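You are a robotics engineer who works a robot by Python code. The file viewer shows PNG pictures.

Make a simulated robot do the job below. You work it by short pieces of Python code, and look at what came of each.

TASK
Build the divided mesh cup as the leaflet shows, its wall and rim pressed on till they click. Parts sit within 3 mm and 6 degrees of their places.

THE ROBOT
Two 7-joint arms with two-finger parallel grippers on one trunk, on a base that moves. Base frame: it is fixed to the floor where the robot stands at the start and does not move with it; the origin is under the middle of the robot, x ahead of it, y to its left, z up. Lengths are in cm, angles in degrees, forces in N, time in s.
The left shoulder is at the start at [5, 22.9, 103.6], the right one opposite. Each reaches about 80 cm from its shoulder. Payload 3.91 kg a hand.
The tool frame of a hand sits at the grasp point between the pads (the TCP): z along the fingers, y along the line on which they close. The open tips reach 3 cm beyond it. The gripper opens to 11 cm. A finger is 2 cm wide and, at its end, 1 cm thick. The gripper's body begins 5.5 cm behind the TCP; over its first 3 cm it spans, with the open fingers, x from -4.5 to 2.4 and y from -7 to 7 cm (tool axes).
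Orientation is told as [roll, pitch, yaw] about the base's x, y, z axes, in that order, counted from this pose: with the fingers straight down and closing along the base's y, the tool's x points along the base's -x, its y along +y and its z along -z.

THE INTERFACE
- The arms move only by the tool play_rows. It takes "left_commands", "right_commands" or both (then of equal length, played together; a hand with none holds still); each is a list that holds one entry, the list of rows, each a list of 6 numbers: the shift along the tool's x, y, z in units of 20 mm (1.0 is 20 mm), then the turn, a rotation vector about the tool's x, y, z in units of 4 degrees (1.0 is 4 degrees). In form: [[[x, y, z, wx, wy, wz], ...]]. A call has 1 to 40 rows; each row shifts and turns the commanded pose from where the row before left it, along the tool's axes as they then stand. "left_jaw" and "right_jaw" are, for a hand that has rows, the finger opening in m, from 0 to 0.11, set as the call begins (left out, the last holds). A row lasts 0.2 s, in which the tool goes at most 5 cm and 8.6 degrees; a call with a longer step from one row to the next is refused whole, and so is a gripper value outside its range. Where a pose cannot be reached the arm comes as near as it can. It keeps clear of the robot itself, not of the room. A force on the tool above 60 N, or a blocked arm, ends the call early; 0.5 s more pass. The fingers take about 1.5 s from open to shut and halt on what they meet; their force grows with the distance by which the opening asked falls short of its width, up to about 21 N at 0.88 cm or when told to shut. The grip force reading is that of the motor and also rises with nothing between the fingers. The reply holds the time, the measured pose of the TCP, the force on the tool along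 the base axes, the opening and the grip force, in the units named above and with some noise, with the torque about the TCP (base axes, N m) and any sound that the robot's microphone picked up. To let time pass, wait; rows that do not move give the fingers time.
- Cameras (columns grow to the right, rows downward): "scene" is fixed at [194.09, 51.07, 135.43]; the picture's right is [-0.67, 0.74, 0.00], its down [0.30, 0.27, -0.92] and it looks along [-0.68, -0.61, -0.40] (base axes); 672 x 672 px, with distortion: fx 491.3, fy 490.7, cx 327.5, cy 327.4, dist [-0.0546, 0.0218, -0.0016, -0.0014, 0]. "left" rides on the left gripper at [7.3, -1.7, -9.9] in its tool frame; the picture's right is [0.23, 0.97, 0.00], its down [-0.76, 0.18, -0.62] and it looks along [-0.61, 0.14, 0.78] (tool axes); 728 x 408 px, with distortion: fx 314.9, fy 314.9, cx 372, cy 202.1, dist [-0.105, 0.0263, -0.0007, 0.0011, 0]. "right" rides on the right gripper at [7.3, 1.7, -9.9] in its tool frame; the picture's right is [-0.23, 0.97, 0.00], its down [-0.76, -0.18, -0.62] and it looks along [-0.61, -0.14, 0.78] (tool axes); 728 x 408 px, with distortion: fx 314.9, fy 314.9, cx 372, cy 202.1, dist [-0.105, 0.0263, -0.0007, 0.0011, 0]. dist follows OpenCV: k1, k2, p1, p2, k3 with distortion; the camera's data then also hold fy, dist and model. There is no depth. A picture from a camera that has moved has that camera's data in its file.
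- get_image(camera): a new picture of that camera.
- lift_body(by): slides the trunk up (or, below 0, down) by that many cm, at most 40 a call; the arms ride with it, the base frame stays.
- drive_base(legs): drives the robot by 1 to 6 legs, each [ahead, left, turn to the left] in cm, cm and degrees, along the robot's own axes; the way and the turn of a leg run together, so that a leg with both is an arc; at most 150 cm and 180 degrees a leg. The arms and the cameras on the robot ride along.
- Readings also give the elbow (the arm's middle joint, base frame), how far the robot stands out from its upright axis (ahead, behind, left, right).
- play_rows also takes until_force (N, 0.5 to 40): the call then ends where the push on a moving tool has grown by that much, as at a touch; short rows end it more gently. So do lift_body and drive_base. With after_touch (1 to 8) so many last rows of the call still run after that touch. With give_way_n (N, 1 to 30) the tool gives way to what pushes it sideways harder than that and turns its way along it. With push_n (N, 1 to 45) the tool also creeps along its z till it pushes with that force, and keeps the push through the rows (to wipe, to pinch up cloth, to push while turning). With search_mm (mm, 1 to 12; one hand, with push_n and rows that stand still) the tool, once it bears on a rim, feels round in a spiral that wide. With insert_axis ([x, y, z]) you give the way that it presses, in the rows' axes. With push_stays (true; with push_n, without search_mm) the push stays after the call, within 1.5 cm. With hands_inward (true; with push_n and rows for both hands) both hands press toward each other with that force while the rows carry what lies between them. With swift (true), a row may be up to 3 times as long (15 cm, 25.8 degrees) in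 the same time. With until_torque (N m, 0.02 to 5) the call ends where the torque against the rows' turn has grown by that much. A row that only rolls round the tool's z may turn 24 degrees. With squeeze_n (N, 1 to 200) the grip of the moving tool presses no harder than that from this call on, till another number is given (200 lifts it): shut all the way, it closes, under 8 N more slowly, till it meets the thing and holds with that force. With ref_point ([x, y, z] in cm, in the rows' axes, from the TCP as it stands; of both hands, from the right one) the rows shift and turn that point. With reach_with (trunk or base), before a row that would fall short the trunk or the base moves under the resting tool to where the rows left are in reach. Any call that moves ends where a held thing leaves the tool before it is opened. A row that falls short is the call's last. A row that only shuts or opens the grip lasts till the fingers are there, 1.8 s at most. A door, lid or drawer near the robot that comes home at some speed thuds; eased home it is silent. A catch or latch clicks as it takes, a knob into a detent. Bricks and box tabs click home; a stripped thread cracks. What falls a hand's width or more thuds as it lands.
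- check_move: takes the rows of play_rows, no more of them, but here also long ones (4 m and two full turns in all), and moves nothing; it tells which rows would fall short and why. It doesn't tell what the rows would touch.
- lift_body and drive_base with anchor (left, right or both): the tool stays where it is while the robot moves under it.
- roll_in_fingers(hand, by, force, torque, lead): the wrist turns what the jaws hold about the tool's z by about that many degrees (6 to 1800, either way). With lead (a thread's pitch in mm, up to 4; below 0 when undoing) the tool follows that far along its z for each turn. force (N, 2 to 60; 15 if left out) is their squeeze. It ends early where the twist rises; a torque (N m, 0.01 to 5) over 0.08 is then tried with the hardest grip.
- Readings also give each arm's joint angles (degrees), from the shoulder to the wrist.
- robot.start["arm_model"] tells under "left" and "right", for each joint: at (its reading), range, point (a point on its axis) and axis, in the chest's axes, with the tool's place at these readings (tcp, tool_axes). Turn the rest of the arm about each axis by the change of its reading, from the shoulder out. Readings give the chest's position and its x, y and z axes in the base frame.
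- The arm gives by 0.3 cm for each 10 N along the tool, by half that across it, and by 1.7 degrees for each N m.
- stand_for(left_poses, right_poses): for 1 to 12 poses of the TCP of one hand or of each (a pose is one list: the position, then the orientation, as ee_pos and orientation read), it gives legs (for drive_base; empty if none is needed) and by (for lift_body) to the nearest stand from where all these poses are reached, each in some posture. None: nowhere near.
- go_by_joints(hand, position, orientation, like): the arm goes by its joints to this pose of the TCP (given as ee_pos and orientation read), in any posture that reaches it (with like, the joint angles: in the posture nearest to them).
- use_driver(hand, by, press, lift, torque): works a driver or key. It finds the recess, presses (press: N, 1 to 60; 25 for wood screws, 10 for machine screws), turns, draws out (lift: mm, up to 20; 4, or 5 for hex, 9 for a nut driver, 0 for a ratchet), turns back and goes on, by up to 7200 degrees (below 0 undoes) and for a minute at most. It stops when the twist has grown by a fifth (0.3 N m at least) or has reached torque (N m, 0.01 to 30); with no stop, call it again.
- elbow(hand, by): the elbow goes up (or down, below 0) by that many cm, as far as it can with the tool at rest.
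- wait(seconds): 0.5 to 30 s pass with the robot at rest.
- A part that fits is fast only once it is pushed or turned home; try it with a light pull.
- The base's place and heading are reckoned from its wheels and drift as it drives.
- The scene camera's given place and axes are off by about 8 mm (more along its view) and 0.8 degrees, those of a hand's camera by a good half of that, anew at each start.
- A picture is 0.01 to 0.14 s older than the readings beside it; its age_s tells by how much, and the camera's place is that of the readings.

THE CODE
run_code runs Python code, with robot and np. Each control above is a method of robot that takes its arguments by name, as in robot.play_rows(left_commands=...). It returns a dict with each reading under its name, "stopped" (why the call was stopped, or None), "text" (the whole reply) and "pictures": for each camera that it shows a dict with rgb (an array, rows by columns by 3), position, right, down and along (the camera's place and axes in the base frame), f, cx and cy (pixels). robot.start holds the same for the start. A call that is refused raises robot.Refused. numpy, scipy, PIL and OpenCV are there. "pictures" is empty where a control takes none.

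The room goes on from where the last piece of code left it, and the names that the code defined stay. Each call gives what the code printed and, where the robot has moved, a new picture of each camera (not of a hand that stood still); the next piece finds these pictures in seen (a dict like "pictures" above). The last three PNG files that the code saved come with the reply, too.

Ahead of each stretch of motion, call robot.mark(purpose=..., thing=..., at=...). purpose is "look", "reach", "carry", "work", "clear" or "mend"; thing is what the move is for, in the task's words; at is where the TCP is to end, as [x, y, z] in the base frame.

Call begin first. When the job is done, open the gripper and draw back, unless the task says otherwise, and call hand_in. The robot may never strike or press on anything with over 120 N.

Request:
begin()

```text
The code runs in /workdir/runs/start0.
time: 0.0
left_ee_pos: [34.05, 9.14, 111.06]
left_orientation: [-0.1, 0.1, 0.0]
left_force: [0.3, 0.2, -0.7]
left_wrist_torque: [0.02, -0.03, -0.01]
left_finger_gap: 11.01
left_gripper_force: 0.1
left_joint angles: [115.5, 27.7, -68.8, 101.6, 121.8, -115.2, 85.5]
left_elbow: [30.02, 35.36, 116.36]
right_ee_pos: [42.14, -23.31, 107.86]
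right_orientation: [-0.1, -0.1, -0.1]
right_force: [-0.1, 0.1, -0.4]
right_wrist_torque: [-0.04, 0.03, -0.03]
right_finger_gap: 10.99
right_gripper_force: 0.1
right_joint angles: [114.8, 47.0, -80.1, 96.1, -68.4, 115.2, -124.5]
right_elbow: [25.43, -44.31, 113.51]
trunk travel left (down, up): [-25.6, 24.7]
robot x, y, heading: [0.03, -0.13, -0.1]
stands out: [46.8, 29.5, 42.3, 50.9]
chest position: [0.06, 0.03, 103.67]
chest axes: [[1.0, 0.0, 0.0], [0.0, 1.0, 0.0], [0.0, 0.0, 1.0]]
at 0 s; pictures: scene, right, left
```

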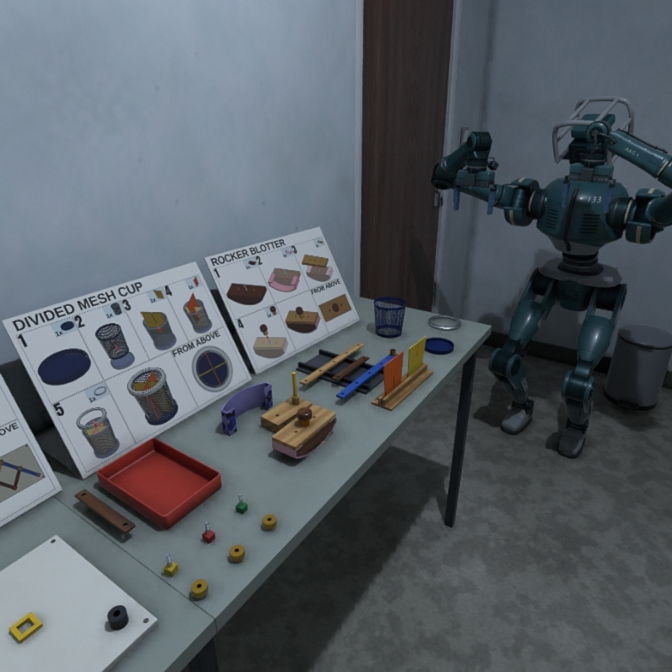

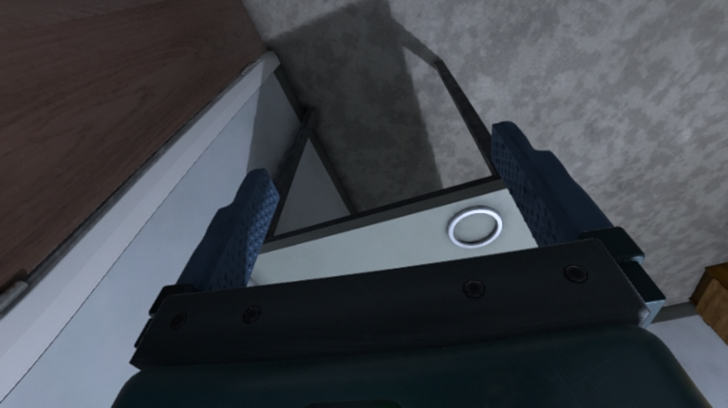

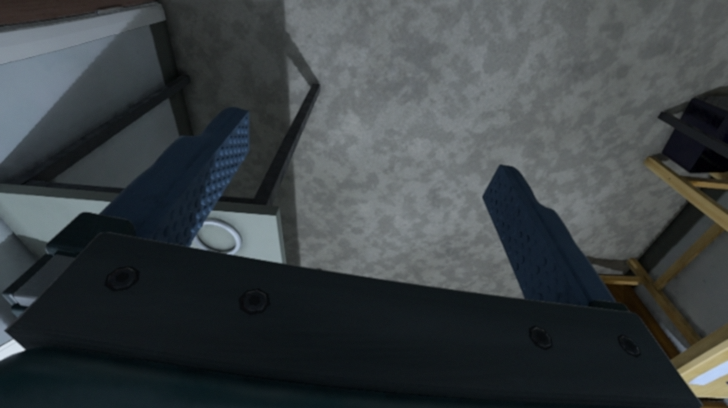

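```python
from PIL import Image
import cv2
print(robot.start.keys())
p=robot.start['pictures']['scene']
print({k:v for k,v in p.items() if k!='rgb'})
def crop(rgb,box,s,name):
    im=Image.fromarray(rgb).crop(box); im=im.resize((int(im.width*s),int(im.height*s)),Image.LANCZOS); im.save(name)
crop(p['rgb'],(0,250,260,490),5,'a.png')
crop(p['rgb'],(280,280,500,430),6,'b.png')
print(robot.start['arm_model'])
```

```text
dict_keys(['stopped', 'text', 'time', 'left_ee_pos', 'left_orientation', 'left_force', 'left_wrist_torque', 'left_finger_gap', 'left_gripper_force', 'left_joint angles', 'left_elbow', 'right_ee_pos', 'right_orientation', 'right_force', 'right_wrist_torque', 'right_finger_gap', 'right_gripper_force', 'right_joint angles', 'right_elbow', 'trunk travel left (down, up)', 'robot x, y, heading', 'stands out', 'chest position', 'chest axes', 'pictures', 'arm_model'])
{'position': array([194.09,  51.07, 135.43]), 'right': array([-0.6676,  0.7445,  0.    ]), 'down': array([ 0.2985,  0.2677, -0.9161]), 'along': array([-0.682 , -0.6116, -0.401 ]), 'f': 491.3, 'cx': 327.5, 'cy': 327.4, 'fy': 490.7, 'dist': array([-0.0546,  0.0218, -0.0016, -0.0014,  0.    ]), 'model': 'radial', 'age_s': 0.049}
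{'left': {'at': [115.47, 27.75, -68.82, 101.57, 121.8, -115.17, 85.52], 'range': [[-66.0, 170.0], [-23.0, 147.0], [-147.0, 147.0], [2.0, 144.0], [-164.0, 164.0], [-115.0, 115.0], [-172.0, 172.0]], 'point': [[5.0, 16.46, 0.0], [5.0, 22.9, 0.0], [12.43, 27.23, 3.54], [30.24, 35.68, 12.83], [32.59, 27.6, 17.87], [34.04, 9.21, 26.56], [34.04, 9.2, 21.06]], 'axis': [[0.0, -1.0, 0.0], [-0.4301, 0.0, 0.9028], [-0.799, -0.4656, -0.3807], [0.5529, -0.3197, -0.7695], [-0.0714, 0.9019, -0.426], [-0.9969, -0.0784, 0.0011], [0.001, 0.0009, 1.0]], 'slides': [False, False, False, False, False, False, False], 'tcp': [34.03, 9.19, 7.56], 'tool_axes': [[-1.0, -0.0004, 0.001], [-0.0004, 1.0, -0.0009], [-0.001, -0.0009, -1.0]]}, 'right': {'at': [114.81, 47.05, -80.09, 96.1, -68.4, 115.16, -124.47], 'range': [[-66.0, 170.0], [-23.0, 147.0], [-147.0, 147.0], [2.0, 144.0], [-164.0, 164.0], [-115.0, 115.0], [-172.0, 172.0]], 'point': [[5.0, -16.46, 0.0], [5.0, -22.9, 0.0], [10.75, -29.71, 2.66], [25.34, -44.25, 9.78], [31.62, -38.41, 14.53], [42.09, -23.2, 23.22], [42.09, -23.2, 17.72]], 'axis': [[0.0, -1.0, 0.0], [0.4196, 0.0, -0.9077], [0.6185, -0.7319, 0.2859], [-0.5276, -0.1172, 0.8413], [0.5133, 0.7452, 0.4257], [-0.8236, 0.5672, 0.0001], [0.0002, 0.0006, -1.0]], 'slides': [False, False, False, False, False, False, False], 'tcp': [42.1, -23.19, 4.22], 'tool_axes': [[-1.0, 0.0015, -0.0002], [0.0015, 1.0, 0.0006], [0.0002, 0.0006, -1.0]]}}
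at 0 s; pictures: a.png, b.png
```

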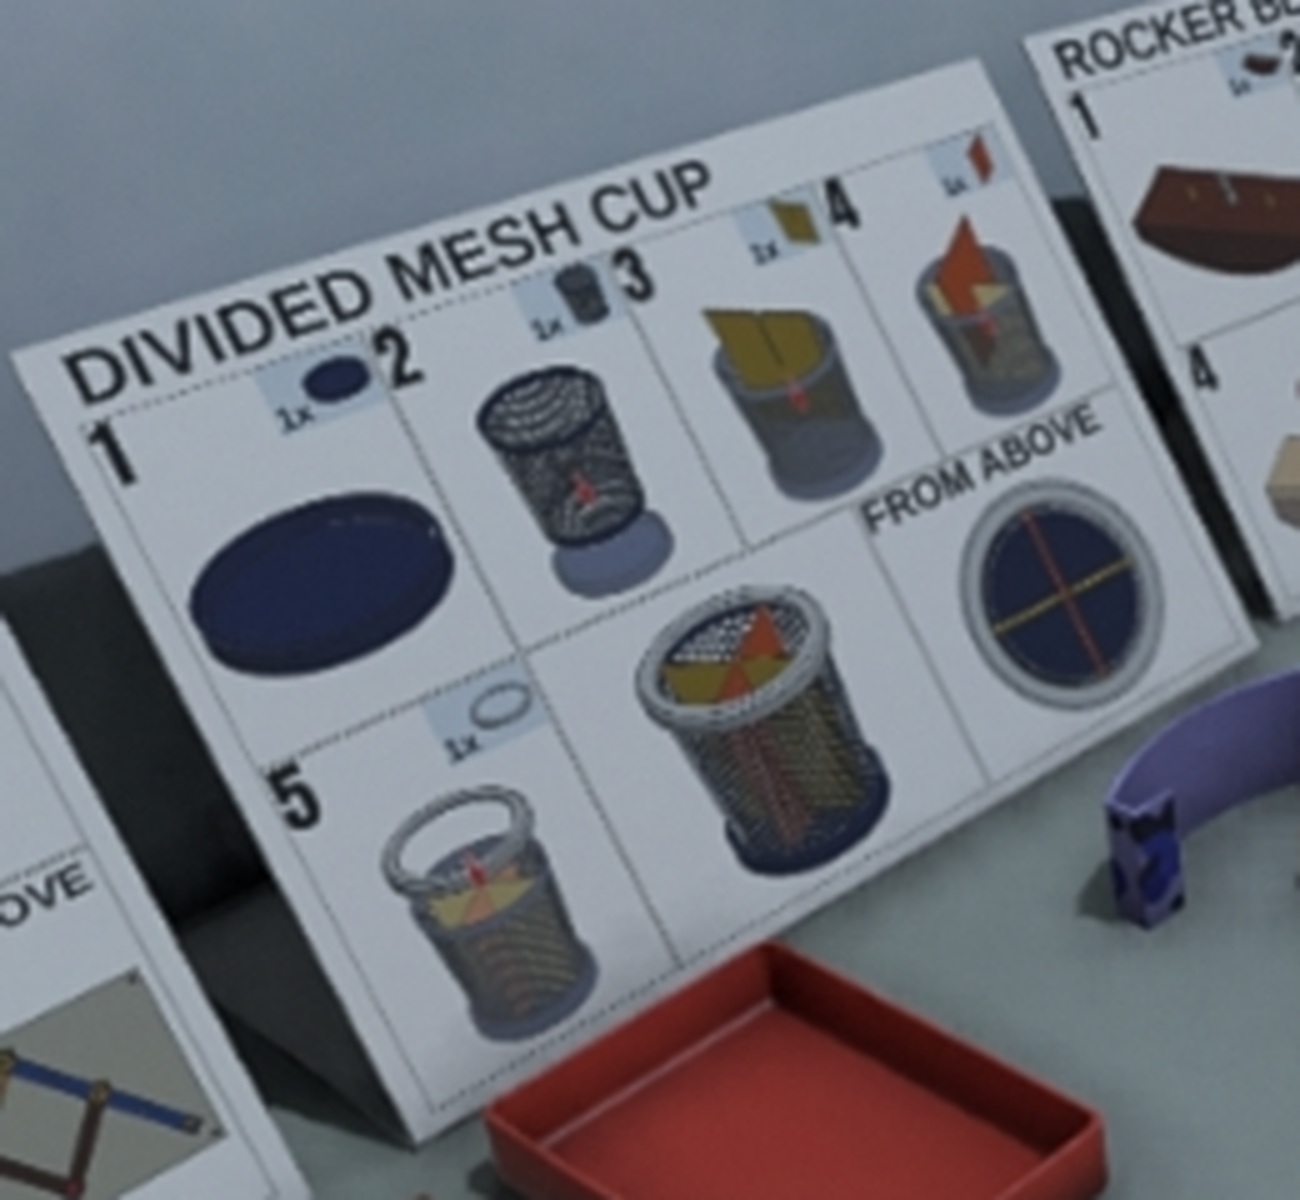

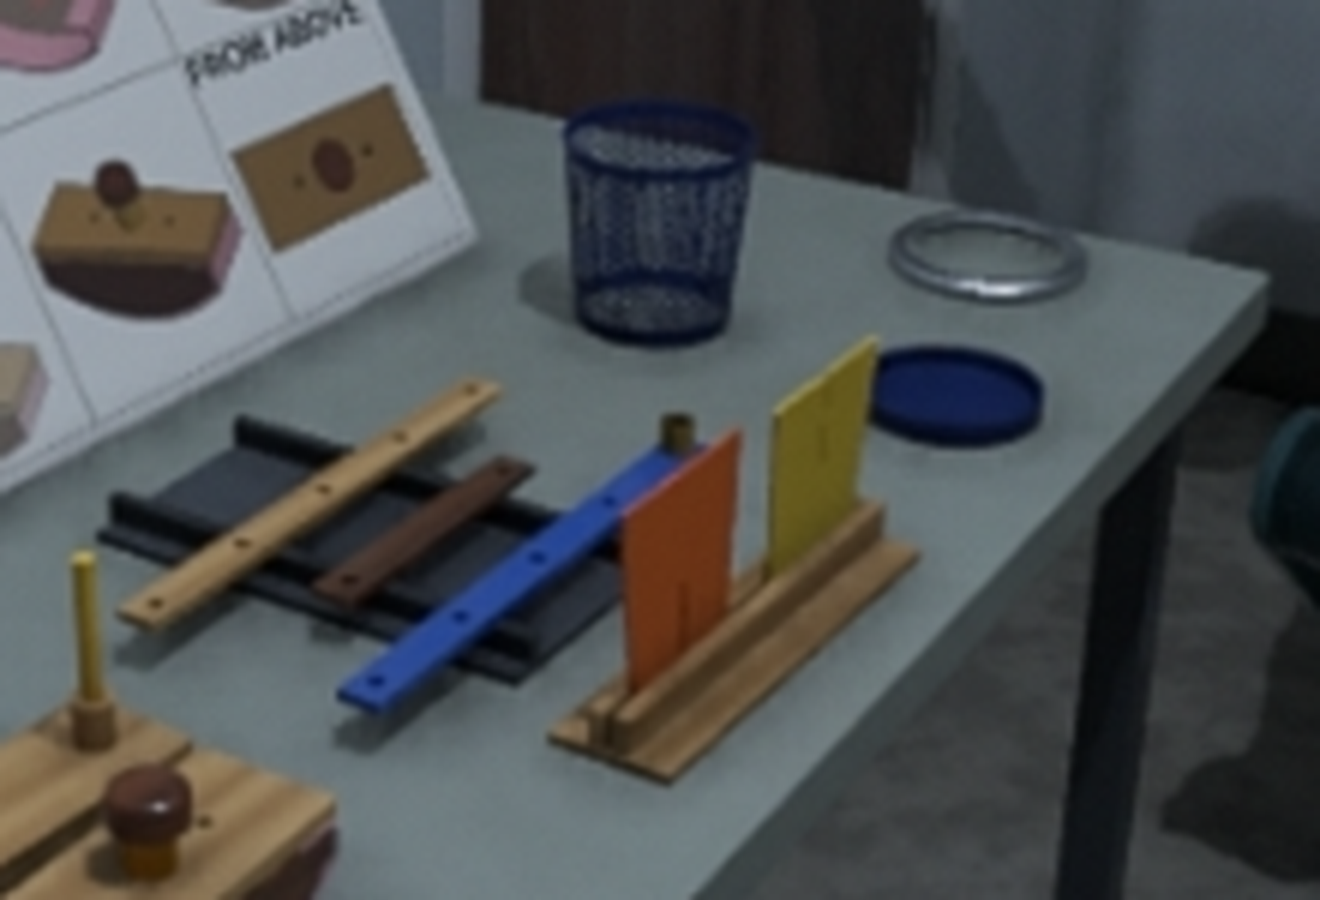

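```python
from scipy.spatial.transform import Rotation as Rot
from scipy.optimize import least_squares
def K(p): return np.array([[p['f'],0,p['cx']],[0,p.get('fy',p['f']),p['cy']],[0,0,1.]])
def Rc(p): return np.array([p['right'],p['down'],p['along']])  # base->cam
def ray(p,uv):
    uv=np.array(uv,float).reshape(-1,1,2)
    n=cv2.undistortPointsIter(uv,K(p),np.array(p['dist']),None,None,(cv2.TERM_CRITERIA_COUNT|cv2.TERM_CRITERIA_EPS,50,1e-9)).reshape(-1,2)
    d=np.c_[n,np.ones(len(n))]@Rc(p)
    return d/np.linalg.norm(d,axis=1)[:,None]
def onz(p,uv,z):
    d=ray(p,uv); o=np.array(p['position']); t=(z-o[2])/d[:,2]
    return o+d*t[:,None]
def proj(p,X):
    X=np.array(X,float).reshape(-1,3)
    c=(X-np.array(p['position']))@Rc(p).T
    uv,_=cv2.projectPoints(c,np.zeros(3),np.zeros(3),K(p),np.array(p['dist'],float))
    return uv.reshape(-1,2)
def tri(obs):
    A=np.zeros((3,3));b=np.zeros(3)
    for p,uv in obs:
        d=ray(p,uv)[0];M=np.eye(3)-np.outer(d,d);A+=M;b+=M@np.array(p['position'])
    X=np.linalg.solve(A,b)
    return X,[np.round(proj(p,X)[0]-uv,1) for p,uv in obs]
def avg(cam,n=8):
    ims=[];
    for i in range(n):
        q=robot.get_image(camera=cam)['pictures'][cam]; ims.append(q['rgb'].astype(float))
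    q=dict(q); q['rgbf']=np.mean(ims,0); q['rgb']=np.clip(q['rgbf']+.5,0,255).astype(np.uint8); return q
S0=avg('scene',12);R0=avg('right',4);L0=avg('left',4)
def crop(rgb,box,s,name,gain=1.0,gamma=1.0):
    a=np.clip(255*(rgb.astype(float)*gain/255)**gamma,0,255).astype(np.uint8)
    im=Image.fromarray(a).crop(box); im=im.resize((int(im.width*s),int(im.height*s)),Image.BICUBIC); im.save(name)
crop(S0['rgb'],(360,285,500,415),9,'a.png',1.5)
crop(R0['rgb'],(400,150,560,270),7,'b.png')
crop(L0['rgb'],(170,180,310,280),7,'c.png')
print(tri([(S0,(444.5,322.5)),(R0,(474.5,227))]))
print(tri([(S0,(491,325)),(L0,(279,214))]))
```

```text
(array([ 73.20348272, -12.25947523,  79.344505  ]), [array([-2.7, -0.8]), array([ 4.1, -2.7])])
(array([65.42232539, -0.38180196, 79.15311379]), [array([0.2, 0.2]), array([-0.4,  0.1])])
at 0 s; pictures: a.png, b.png, c.png
```

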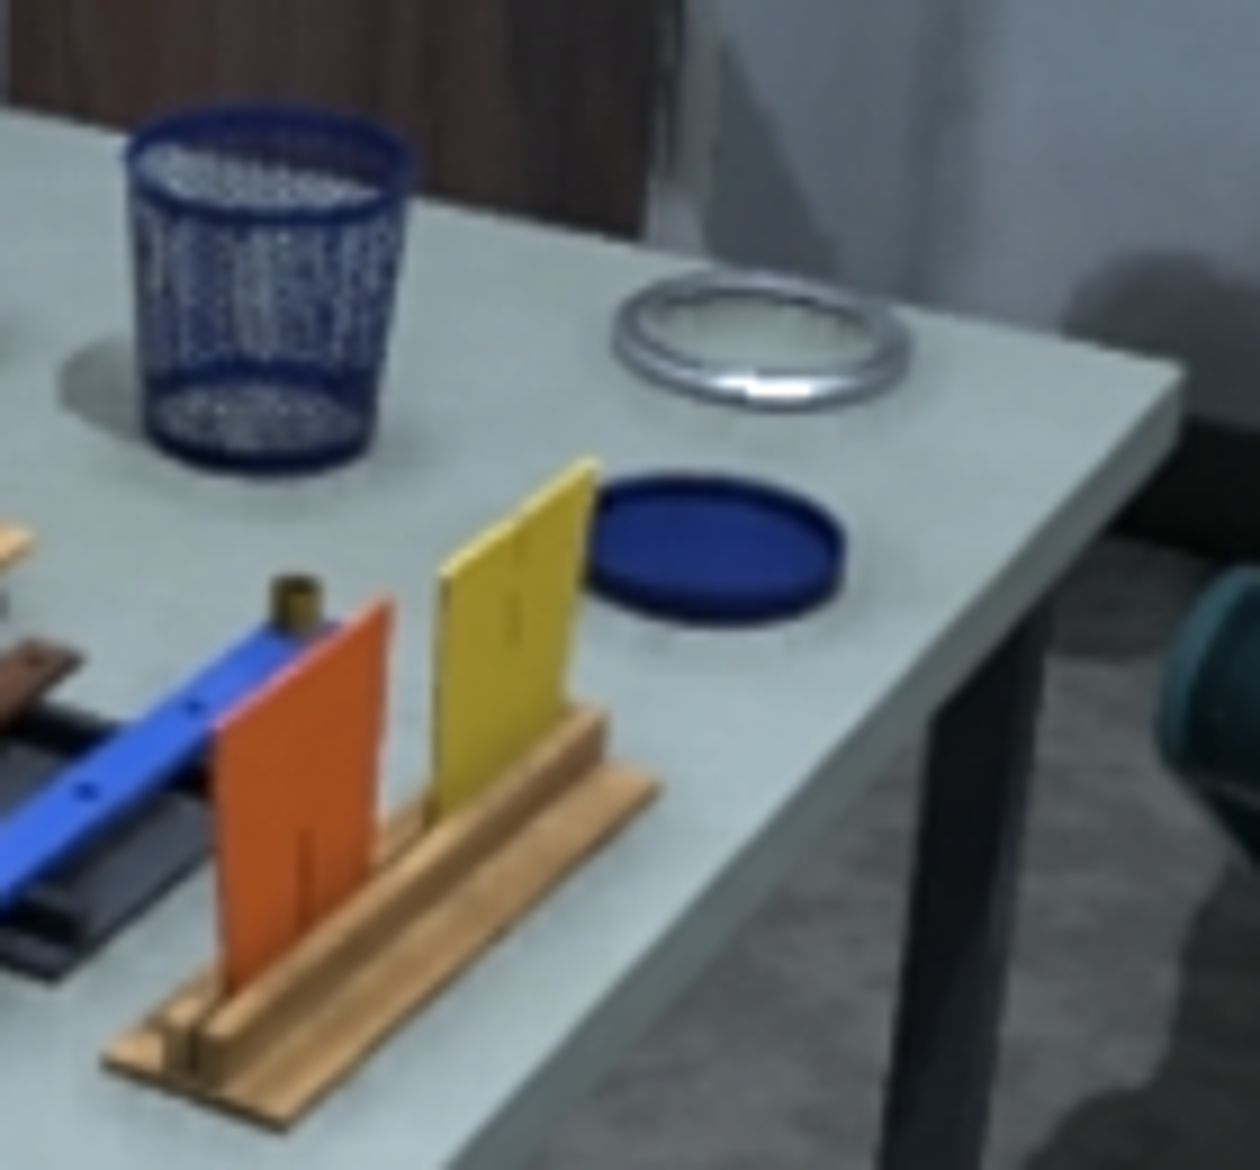

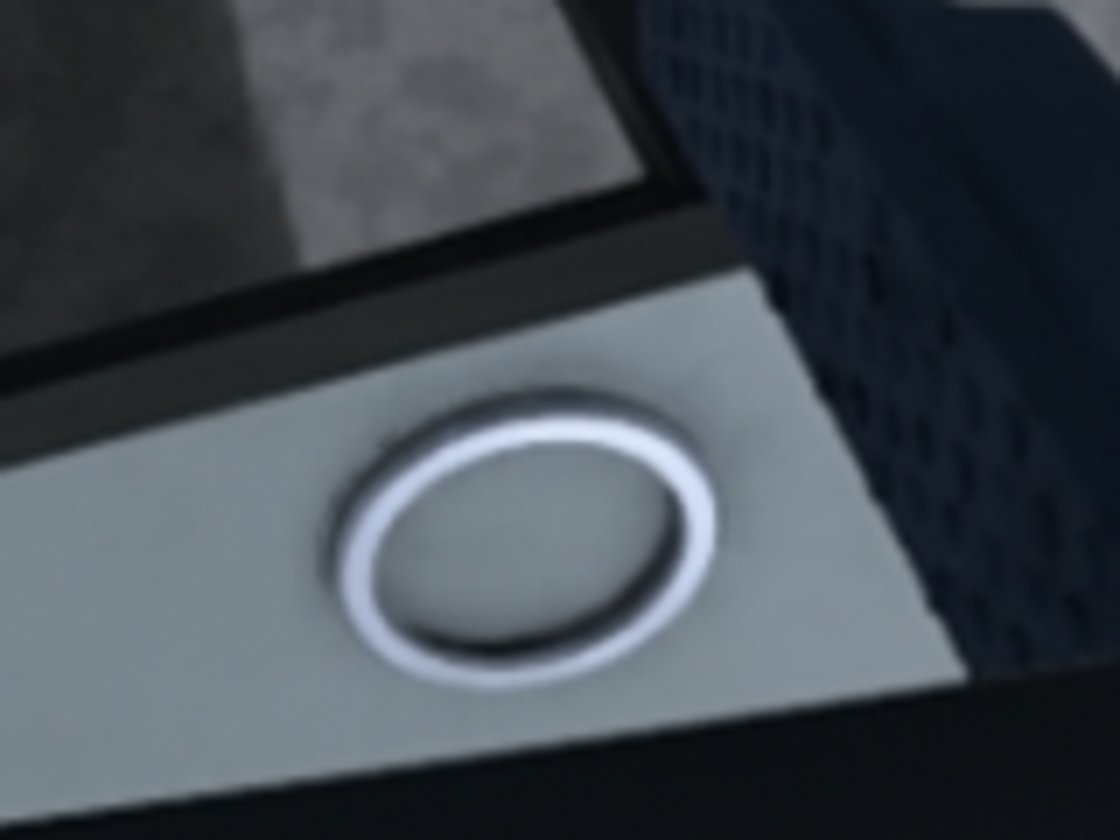

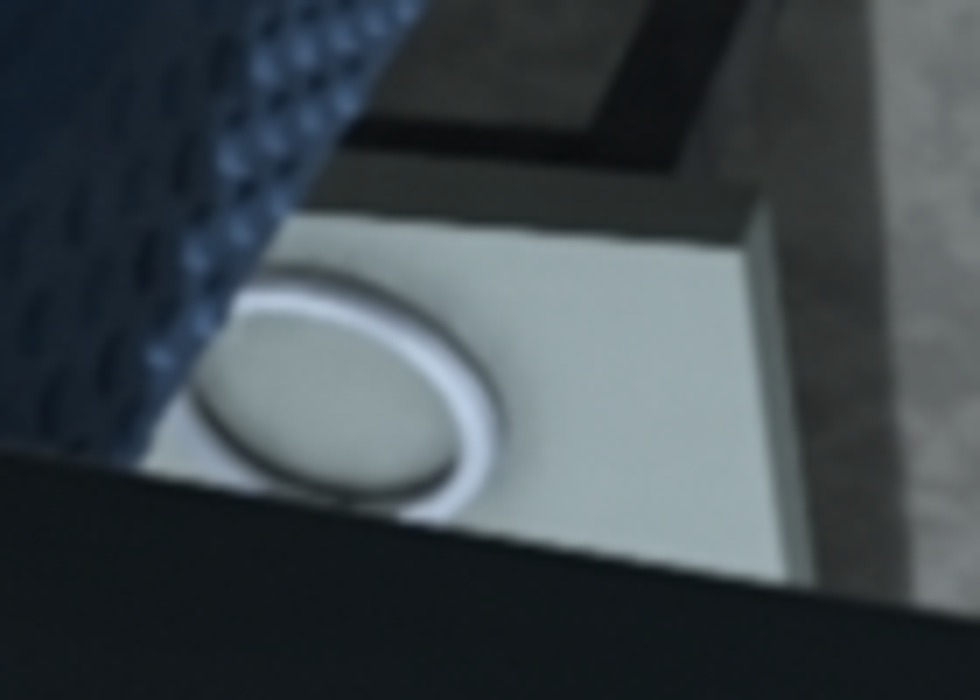

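```python
np.set_printoptions(precision=2,suppress=True,linewidth=150)
def c2(pt,box=(360,285),s=9): return (box[0]+pt[0]/s-0.5,box[1]+pt[1]/s-0.5)
print(tri([(S0,c2((1184,371))),(L0,c2((745,250),(170,180),7))]))
print(tri([(S0,c2((762,328))),(L0,c2((335,402),(170,180),7)),(R0,c2((528,550),(400,150),7))]))
print(tri([(L0,c2((335,402),(170,180),7)),(R0,c2((528,550),(400,150),7))]))
for z in (78,79):
  print('z',z)
  for n,pt,dz in [('corner',(1184,371),0),('edge',(440,1165),0),('edge2',(0,108),0),('ringL',(612,338),.5),('ringR',(915,348),.5),('baseR',(846,545),1),('basec',(712,533),1),('wallL',(143,425),0),('wallR',(380,425),0),
   ('rack1',(103,1060),0),('rack2',(285,1130),0),('rack3',(662,790),0)]:
    print(n,onz(S0,c2(pt),z+dz))
  for n,pt in [('tfront',(215,615)),('leaf',(360,320)),('leaf',(254,375)),('leaf',(82,478))]: print(n,onz(S0,pt,z))
print('leg',onz(S0,(450,526),0),'bin',onz(S0,(633,405),0), onz(S0,(515,432),0),onz(S0,(570,456),0))
for n,p,uv in [('L',L0,(318,85)),('R',R0,(438,62))]: print(n,onz(p,uv,0))
for uv in [(590,258),(630,275),(660,165),(700,190),(727,240),(600,290)]: print(uv,onz(L0,uv,0))
print(onz(R0,(690,300),0),onz(R0,(705,268),0))
crop(S0['rgb'],(400,80,672,480),3,'a.png',1.5)
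crop(L0['rgb'],(0,0,728,408),2,'b.png',1.5)
crop(S0['rgb'],(0,250,260,490),5,'c.png',1.4)
```

```text
(array([65.66, -0.58, 79.14]), [array([-0.8, -0.5]), array([ 1.5, -0.4])])
(array([ 73.44, -12.06,  79.69]), [array([-2.1,  0.1]), array([-2.2, -0.7]), array([ 5.4, -1.5])])
(array([ 75.6 , -12.53,  77.78]), [array([ 0. , -0.2]), array([0.1, 0.3])])
z 78
corner [[63.24 -1.28 78.  ]]
edge [[118.7    6.11  78.  ]]
edge2 [[ 69.58 -45.95  78.  ]]
ringL [[ 74.49 -16.26  78.5 ]]
ringR [[68.53 -8.34 78.5 ]]
baseR [[84.5  -2.22 79.  ]]
basec [[86.42 -5.62 79.  ]]
wallL [[ 89.57 -24.26  78.  ]]
wallR [[ 84.54 -18.63  78.  ]]
rack1 [[120.28  -2.48  78.  ]]
rack2 [[119.87   2.57  78.  ]]
rack3 [[99.56  0.6  78.  ]]
tfront [[173.06  13.28  78.  ]]
leaf [[ 85.71 -32.94  78.  ]]
leaf [[129.29 -30.62  78.  ]]
leaf [[173.21 -24.61  78.  ]]
z 79
corner [[65.52 -0.37 79.  ]]
edge [[120.01   6.89  79.  ]]
edge2 [[ 71.74 -44.26  79.  ]]
ringL [[ 76.59 -15.08  79.5 ]]
ringR [[70.74 -7.3  79.5 ]]
baseR [[86.45 -1.27 80.  ]]
basec [[88.33 -4.61 80.  ]]
wallL [[ 91.39 -22.95  79.  ]]
wallR [[ 86.45 -17.42  79.  ]]
rack1 [[121.56  -1.55  79.  ]]
rack2 [[121.17   3.41  79.  ]]
rack3 [[101.21   1.48  79.  ]]
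tfront [[173.43  13.94  79.  ]]
leaf [[ 87.6  -31.47  79.  ]]
leaf [[130.41 -29.2   79.  ]]
leaf [[173.57 -23.29  79.  ]]
leg [[67.17 -3.51  0.  ]] bin [[-66.63  27.81   0.  ]] [[-3.9  -9.11  0.  ]] [[-2.58 16.35  0.  ]]
L [[69.11 -3.86 -0.  ]]
R [[69.05 -5.16  0.  ]]
(590, 258) [[132.7 168.1   0. ]]
(630, 275) [[141.71 208.23   0.  ]]
(660, 165) [[ 66.69 159.54   0.  ]]
(700, 190) [[ 73.86 194.31   0.  ]]
(727, 240) [[100.36 246.62  -0.  ]]
(600, 290) [[159.89 198.24   0.  ]]
[[268.44 160.75   0.  ]] [[229.47 154.32   0.  ]]
at 0 s; pictures: a.png, b.png, c.png
```

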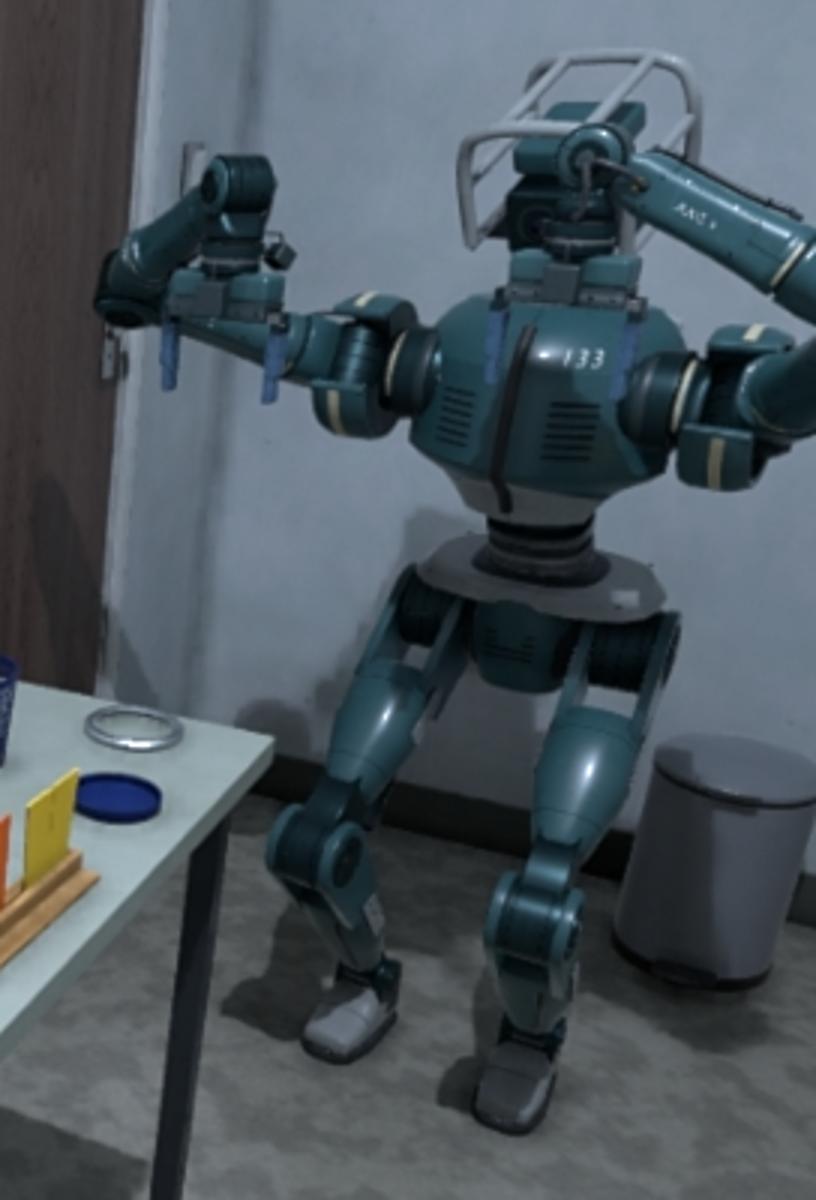

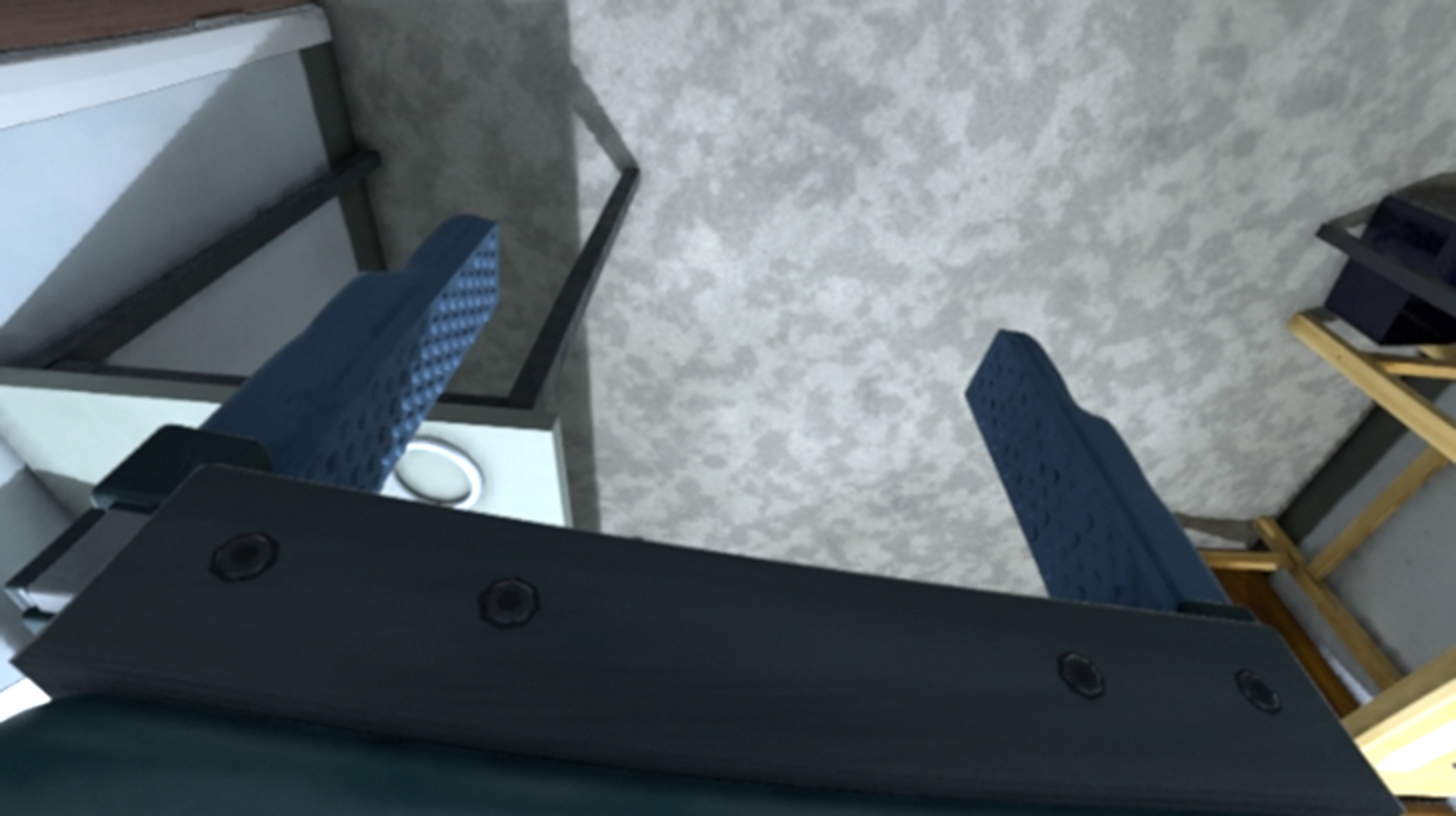

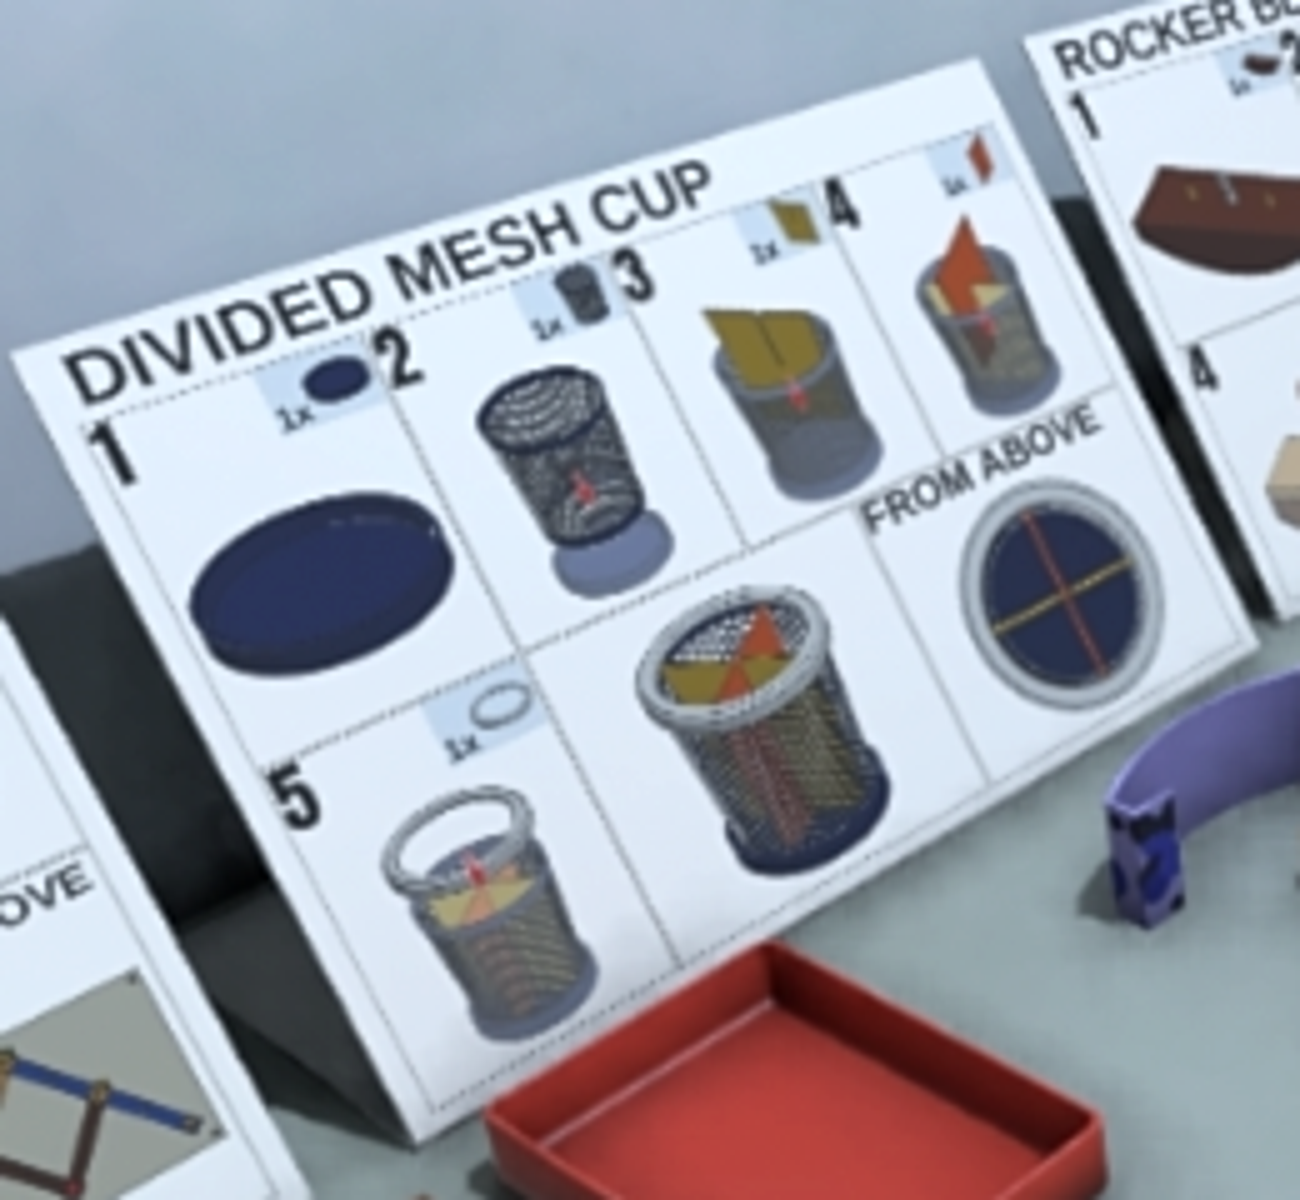

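```python
AM=robot.start['arm_model']
R0t=np.diag([-1.,1,-1])
def ori2R(o): return Rot.from_euler('xyz',o,degrees=True).as_matrix()@R0t
def R2ori(R): return Rot.from_matrix(R@R0t.T).as_euler('xyz',degrees=True)
def fk(h,q):
    m=AM[h];R=np.eye(3);t=np.zeros(3);pts=[]
    for i in range(7):
        a=np.array(m['axis'][i]);a=a/np.linalg.norm(a);p=np.array(m['point'][i])
        pts.append(R@p+t)
        Ri=Rot.from_rotvec(a*np.radians(q[i]-m['at'][i])).as_matrix()
        t=t+R@(p-Ri@p);R=R@Ri
    return R@np.array(m['tcp'])+t,R@np.array(m['tool_axes']).T,pts
def ik(h,pos,ori,stand,q0=None):
    x,y,hd,z=stand;Rb=Rot.from_euler('z',hd,degrees=True).as_matrix()
    P=Rb.T@(np.array(pos)-[x,y,z]);Rt=Rb.T@ori2R(ori)
    rg=np.array(AM[h]['range']);mid=rg.mean(1);half=(rg[:,1]-rg[:,0])/2
    q0=np.clip(AM[h]['at'] if q0 is None else q0,rg[:,0]+1,rg[:,1]-1)
    def f(q):
        p,R,_=fk(h,q)
        return np.r_[p-P,30*Rot.from_matrix(R@Rt.T).as_rotvec(),0.3*((q-mid)/half)**3]
    s=least_squares(f,q0,bounds=(rg[:,0],rg[:,1]))
    el=Rb@fk(h,s.x)[2][3]+[x,y,z]
    return s.x,np.linalg.norm(s.fun[:6]),el
for stand in [(72,33,-55,118),(72,33,-55,124),(76,33,-65,122)]:
    print(stand)
    for h,pos,yaw in [('right',(89,-20,87),-60),('right',(89,-20,98),-60),('right',(88,-5,88),-60),('right',(74,-12,81),-60),('right',(72,-8,98),-40),('left',(106,-2,88),-172),('left',(116,-1,88),-172),('left',(116,-1,100),-172),('left',(88,-5,100),-172),('left',(88,-5,88),-82),('left',(88,-5,100),-82)]:
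        q,e,el=ik(h,pos,(0,0,yaw),stand);print(h,pos,yaw,q.round(0),round(e,2),el.round(0))
print(robot.stand_for(left_poses=[[116,-1,88,0,0,-172],[88,-5,100,0,0,-82]],right_poses=[[89,-20,87,0,0,-60],[74,-12,81,0,0,-60]]))
```

```text
(72, 33, -55, 118)
right (89, -20, 87) -60 [  81.   30.  -98.   78.  -95.   76. -127.] 0.0 [ 60. -15. 113.]
right (89, -20, 98) -60 [  96.   32. -100.   82.  -84.   83. -126.] 0.0 [ 60. -15. 120.]
right (88, -5, 88) -60 [  84.   30. -103.  107. -100.   76.  -97.] 0.0 [ 61. -15. 114.]
right (74, -12, 81) -60 [  65.   56.  -94.  112. -113.   72. -116.] 0.0 [ 46. -12. 110.]
right (72, -8, 98) -40 [  94.   65.  -97.  132.  -91.   87. -128.] 0.0 [ 42. -12. 119.]
left (106, -2, 88) -172 [ 80.  24. -96.  87.  81. -80. -53.] 0.0 [119.  25. 113.]
left (116, -1, 88) -172 [ 79.  31. -92.  79.  82. -80. -69.] 0.0 [121.  28. 112.]
left (116, -1, 100) -172 [ 96.  33. -98.  82.  96. -86. -68.] 0.0 [121.  29. 121.]
left (88, -5, 100) -172 [ 98.  -0. -97.  86.  98. -84. -32.] 0.0 [110.  16. 122.]
left (88, -5, 88) -82 [ 79.  -1. -98.  82.  80. -81.  57.] 0.0 [109.  16. 112.]
left (88, -5, 100) -82 [ 98.  -0. -97.  86.  98. -84.  58.] 0.0 [110.  16. 122.]
(72, 33, -55, 124)
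right (89, -20, 87) -60 [  74.   28.  -98.   72.  -99.   71. -129.] 0.0 [ 61. -14. 116.]
right (89, -20, 98) -60 [  88.   32.  -99.   81.  -90.   79. -126.] 0.0 [ 60. -15. 123.]
right (88, -5, 88) -60 [  74.   29. -103.  102. -108.   74.  -98.] 0.0 [ 61. -14. 116.]
right (74, -12, 81) -60 [  58.   52.  -95.  104. -118.   66. -117.] 0.0 [ 47. -12. 113.]
right (72, -8, 98) -40 [  82.   64.  -96.  130. -102.   82. -128.] 0.0 [ 43. -12. 122.]
left (106, -2, 88) -172 [ 70.  22. -93.  82.  73. -78. -55.] 0.0 [118.  25. 114.]
left (116, -1, 88) -172 [ 70.  29. -88.  73.  75. -77. -71.] 0.0 [120.  28. 114.]
left (116, -1, 100) -172 [ 87.  32. -95.  82.  89. -83. -68.] 0.0 [121.  28. 123.]
left (88, -5, 100) -172 [ 89.  -0. -98.  85.  90. -82. -32.] 0.0 [110.  15. 123.]
left (88, -5, 88) -82 [ 69.  -1. -96.  77.  70. -80.  54.] 0.0 [108.  17. 113.]
left (88, -5, 100) -82 [ 89.  -0. -98.  85.  90. -82.  59.] 0.0 [110.  15. 123.]
(76, 33, -65, 122)
right (89, -20, 87) -60 [  77.   20.  -99.   69.  -97.   73. -134.] 0.0 [ 62. -11. 115.]
right (89, -20, 98) -60 [  90.   23. -100.   77.  -87.   81. -132.] 0.0 [ 60. -12. 122.]
right (88, -5, 88) -60 [  78.   23. -104.  102. -105.   74. -103.] 0.0 [ 60. -11. 116.]
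right (74, -12, 81) -60 [  64.   47.  -98.  102. -115.   68. -123.] 0.0 [ 47.  -9. 112.]
right (72, -8, 98) -40 [  89.   58.  -99.  127.  -97.   82. -136.] 0.0 [ 42.  -8. 121.]
left (106, -2, 88) -172 [ 72.  33. -94.  97.  73. -78. -41.] 0.0 [124.  21. 114.]
left (116, -1, 88) -172 [ 70.  44. -89.  92.  75. -78. -57.] 0.0 [126.  26. 114.]
left (116, -1, 100) -172 [ 91.  47. -96.  99.  90. -84. -55.] 0.0 [128.  27. 122.]
left (88, -5, 100) -172 [ 93.   6. -99.  94.  93. -81. -20.] 0.0 [113.  11. 123.]
left (88, -5, 88) -82 [ 73.   6. -98.  87.  74. -80.  67.] 0.0 [112.  12. 113.]
left (88, -5, 100) -82 [ 93.   6. -99.  94.  93. -81.  70.] 0.0 [113.  11. 123.]
{'stopped': None, 'text': 'legs: [[75.0, 30.0, 0.0], [0.0, 0.0, -60.0]]\nby: 0.0', 'legs': [[75.0, 30.0, 0.0], [0.0, 0.0, -60.0]], 'by': 0.0, 'pictures': {}}
at 0 s; pictures: scene
```

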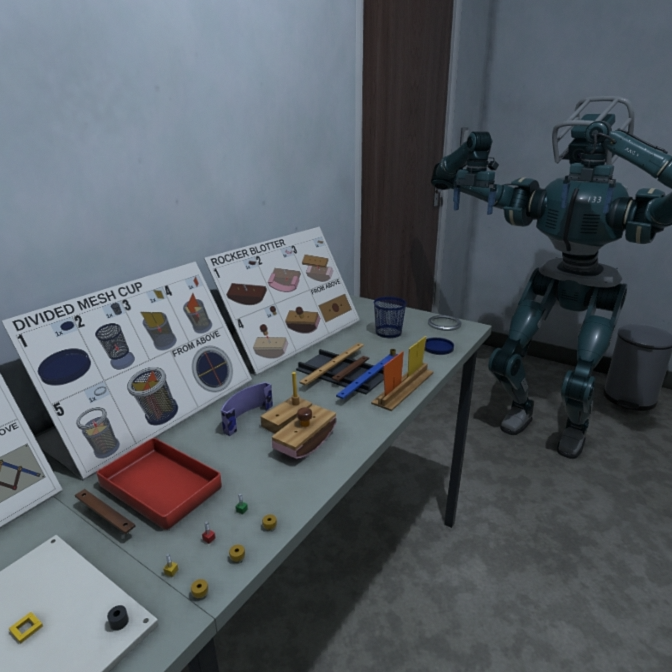

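```python
robot.mark(purpose='reach',thing='mesh wall',at=[75.5,-14,122])
r=robot.lift_body(by=14)
print(r['stopped'],r['chest position'])
r=robot.drive_base(legs=[[49.0,67.0,-57]])
print(r['text'])
```

```text
None [0.08, -0.06, 117.55]
time: 8.4
left_ee_pos: [98.29, 10.16, 125.16]
left_orientation: [-0.2, 0.1, -57.5]
left_force: [-0.5, -0.6, 0.2]
left_wrist_torque: [0.02, 0.01, 0.0]
left_finger_gap: 11.01
left_gripper_force: 0.1
left_joint angles: [115.6, 27.8, -68.9, 101.5, 121.9, -115.1, 85.5]
left_elbow: [118.69, 27.7, 130.31]
right_ee_pos: [75.32, -14.02, 121.88]
right_orientation: [0.0, 0.0, -57.6]
right_force: [0.3, 0.1, 1.3]
right_wrist_torque: [-0.01, 0.0, 0.04]
right_finger_gap: 10.99
right_gripper_force: 0.1
right_joint angles: [114.8, 47.0, -80.0, 96.1, -68.4, 115.2, -124.4]
right_elbow: [48.38, -11.0, 127.21]
trunk travel left (down, up): [-39.6, 10.7]
robot x, y, heading: [72.16, 33.72, -57.7]
stands out: [46.9, 29.5, 42.3, 50.9]
chest position: [72.32, 33.98, 117.61]
chest axes: [[0.5364, -0.844, -0.0007], [0.844, 0.5364, -0.0004], [0.0007, -0.0004, 1.0]]
cut short: leg 1
at 8 s; pictures: scene, right, left
```

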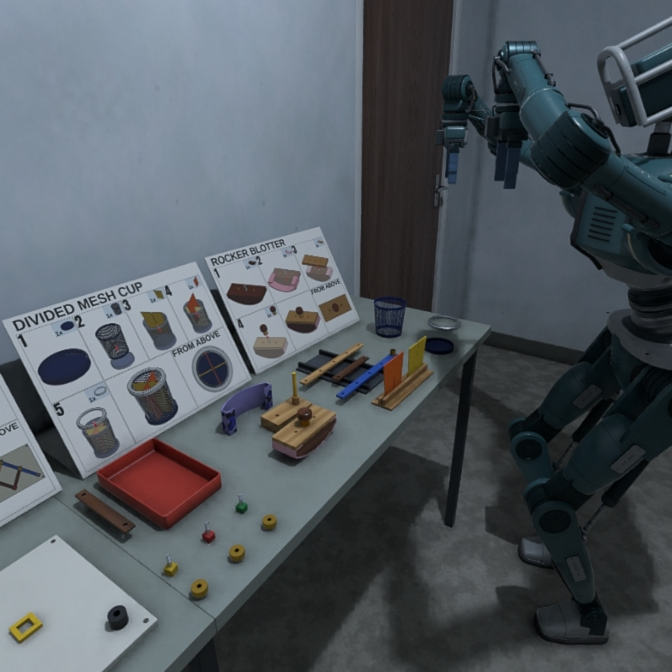

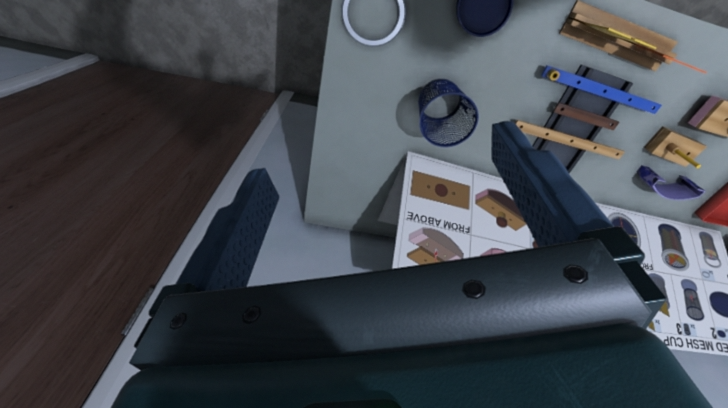

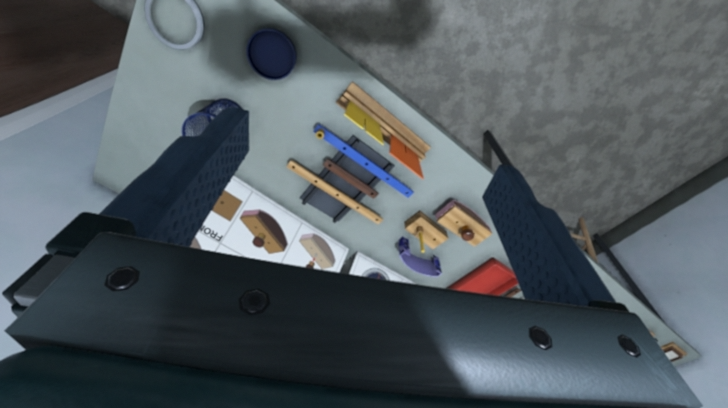

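```python
print(r['stopped'])
S1=avg('scene',8);R1=avg('right',8);L1=avg('left',8)
print({k:v for k,v in R1.items() if 'rgb' not in k})
g=robot.get_image(camera='right');print(g.keys(), g['text']);print({k:v for k,v in g['pictures']['right'].items() if 'rgb' not in k})
crop(R1['rgb'],(330,0,530,160),7,'a.png',1.5)
crop(R1['rgb'],(520,0,728,180),7,'b.png',1.3)
crop(L1['rgb'],(130,0,440,230),5,'c.png',1.3)
```

```text
None
{'position': array([ 72.77,  -6.93, 131.62]), 'right': array([0.94, 0.33, 0.  ]), 'down': array([ 0.26, -0.74,  0.62]), 'along': array([ 0.21, -0.59, -0.78]), 'f': 314.9, 'cx': 372.0, 'cy': 202.1, 'fy': 314.9, 'dist': array([-0.1 ,  0.03, -0.  ,  0.  ,  0.  ]), 'model': 'radial', 'age_s': 0.051}
dict_keys(['stopped', 'text', 'taken', 'pictures']) taken
{'position': array([ 72.77,  -6.93, 131.62]), 'right': array([0.94, 0.33, 0.  ]), 'down': array([ 0.26, -0.74,  0.62]), 'along': array([ 0.21, -0.59, -0.78]), 'f': 314.9, 'cx': 372.0, 'cy': 202.1, 'fy': 314.9, 'dist': array([-0.1 ,  0.03, -0.  ,  0.  ,  0.  ]), 'model': 'radial', 'age_s': 0.051}
at 8 s; pictures: a.png, b.png, c.png
```

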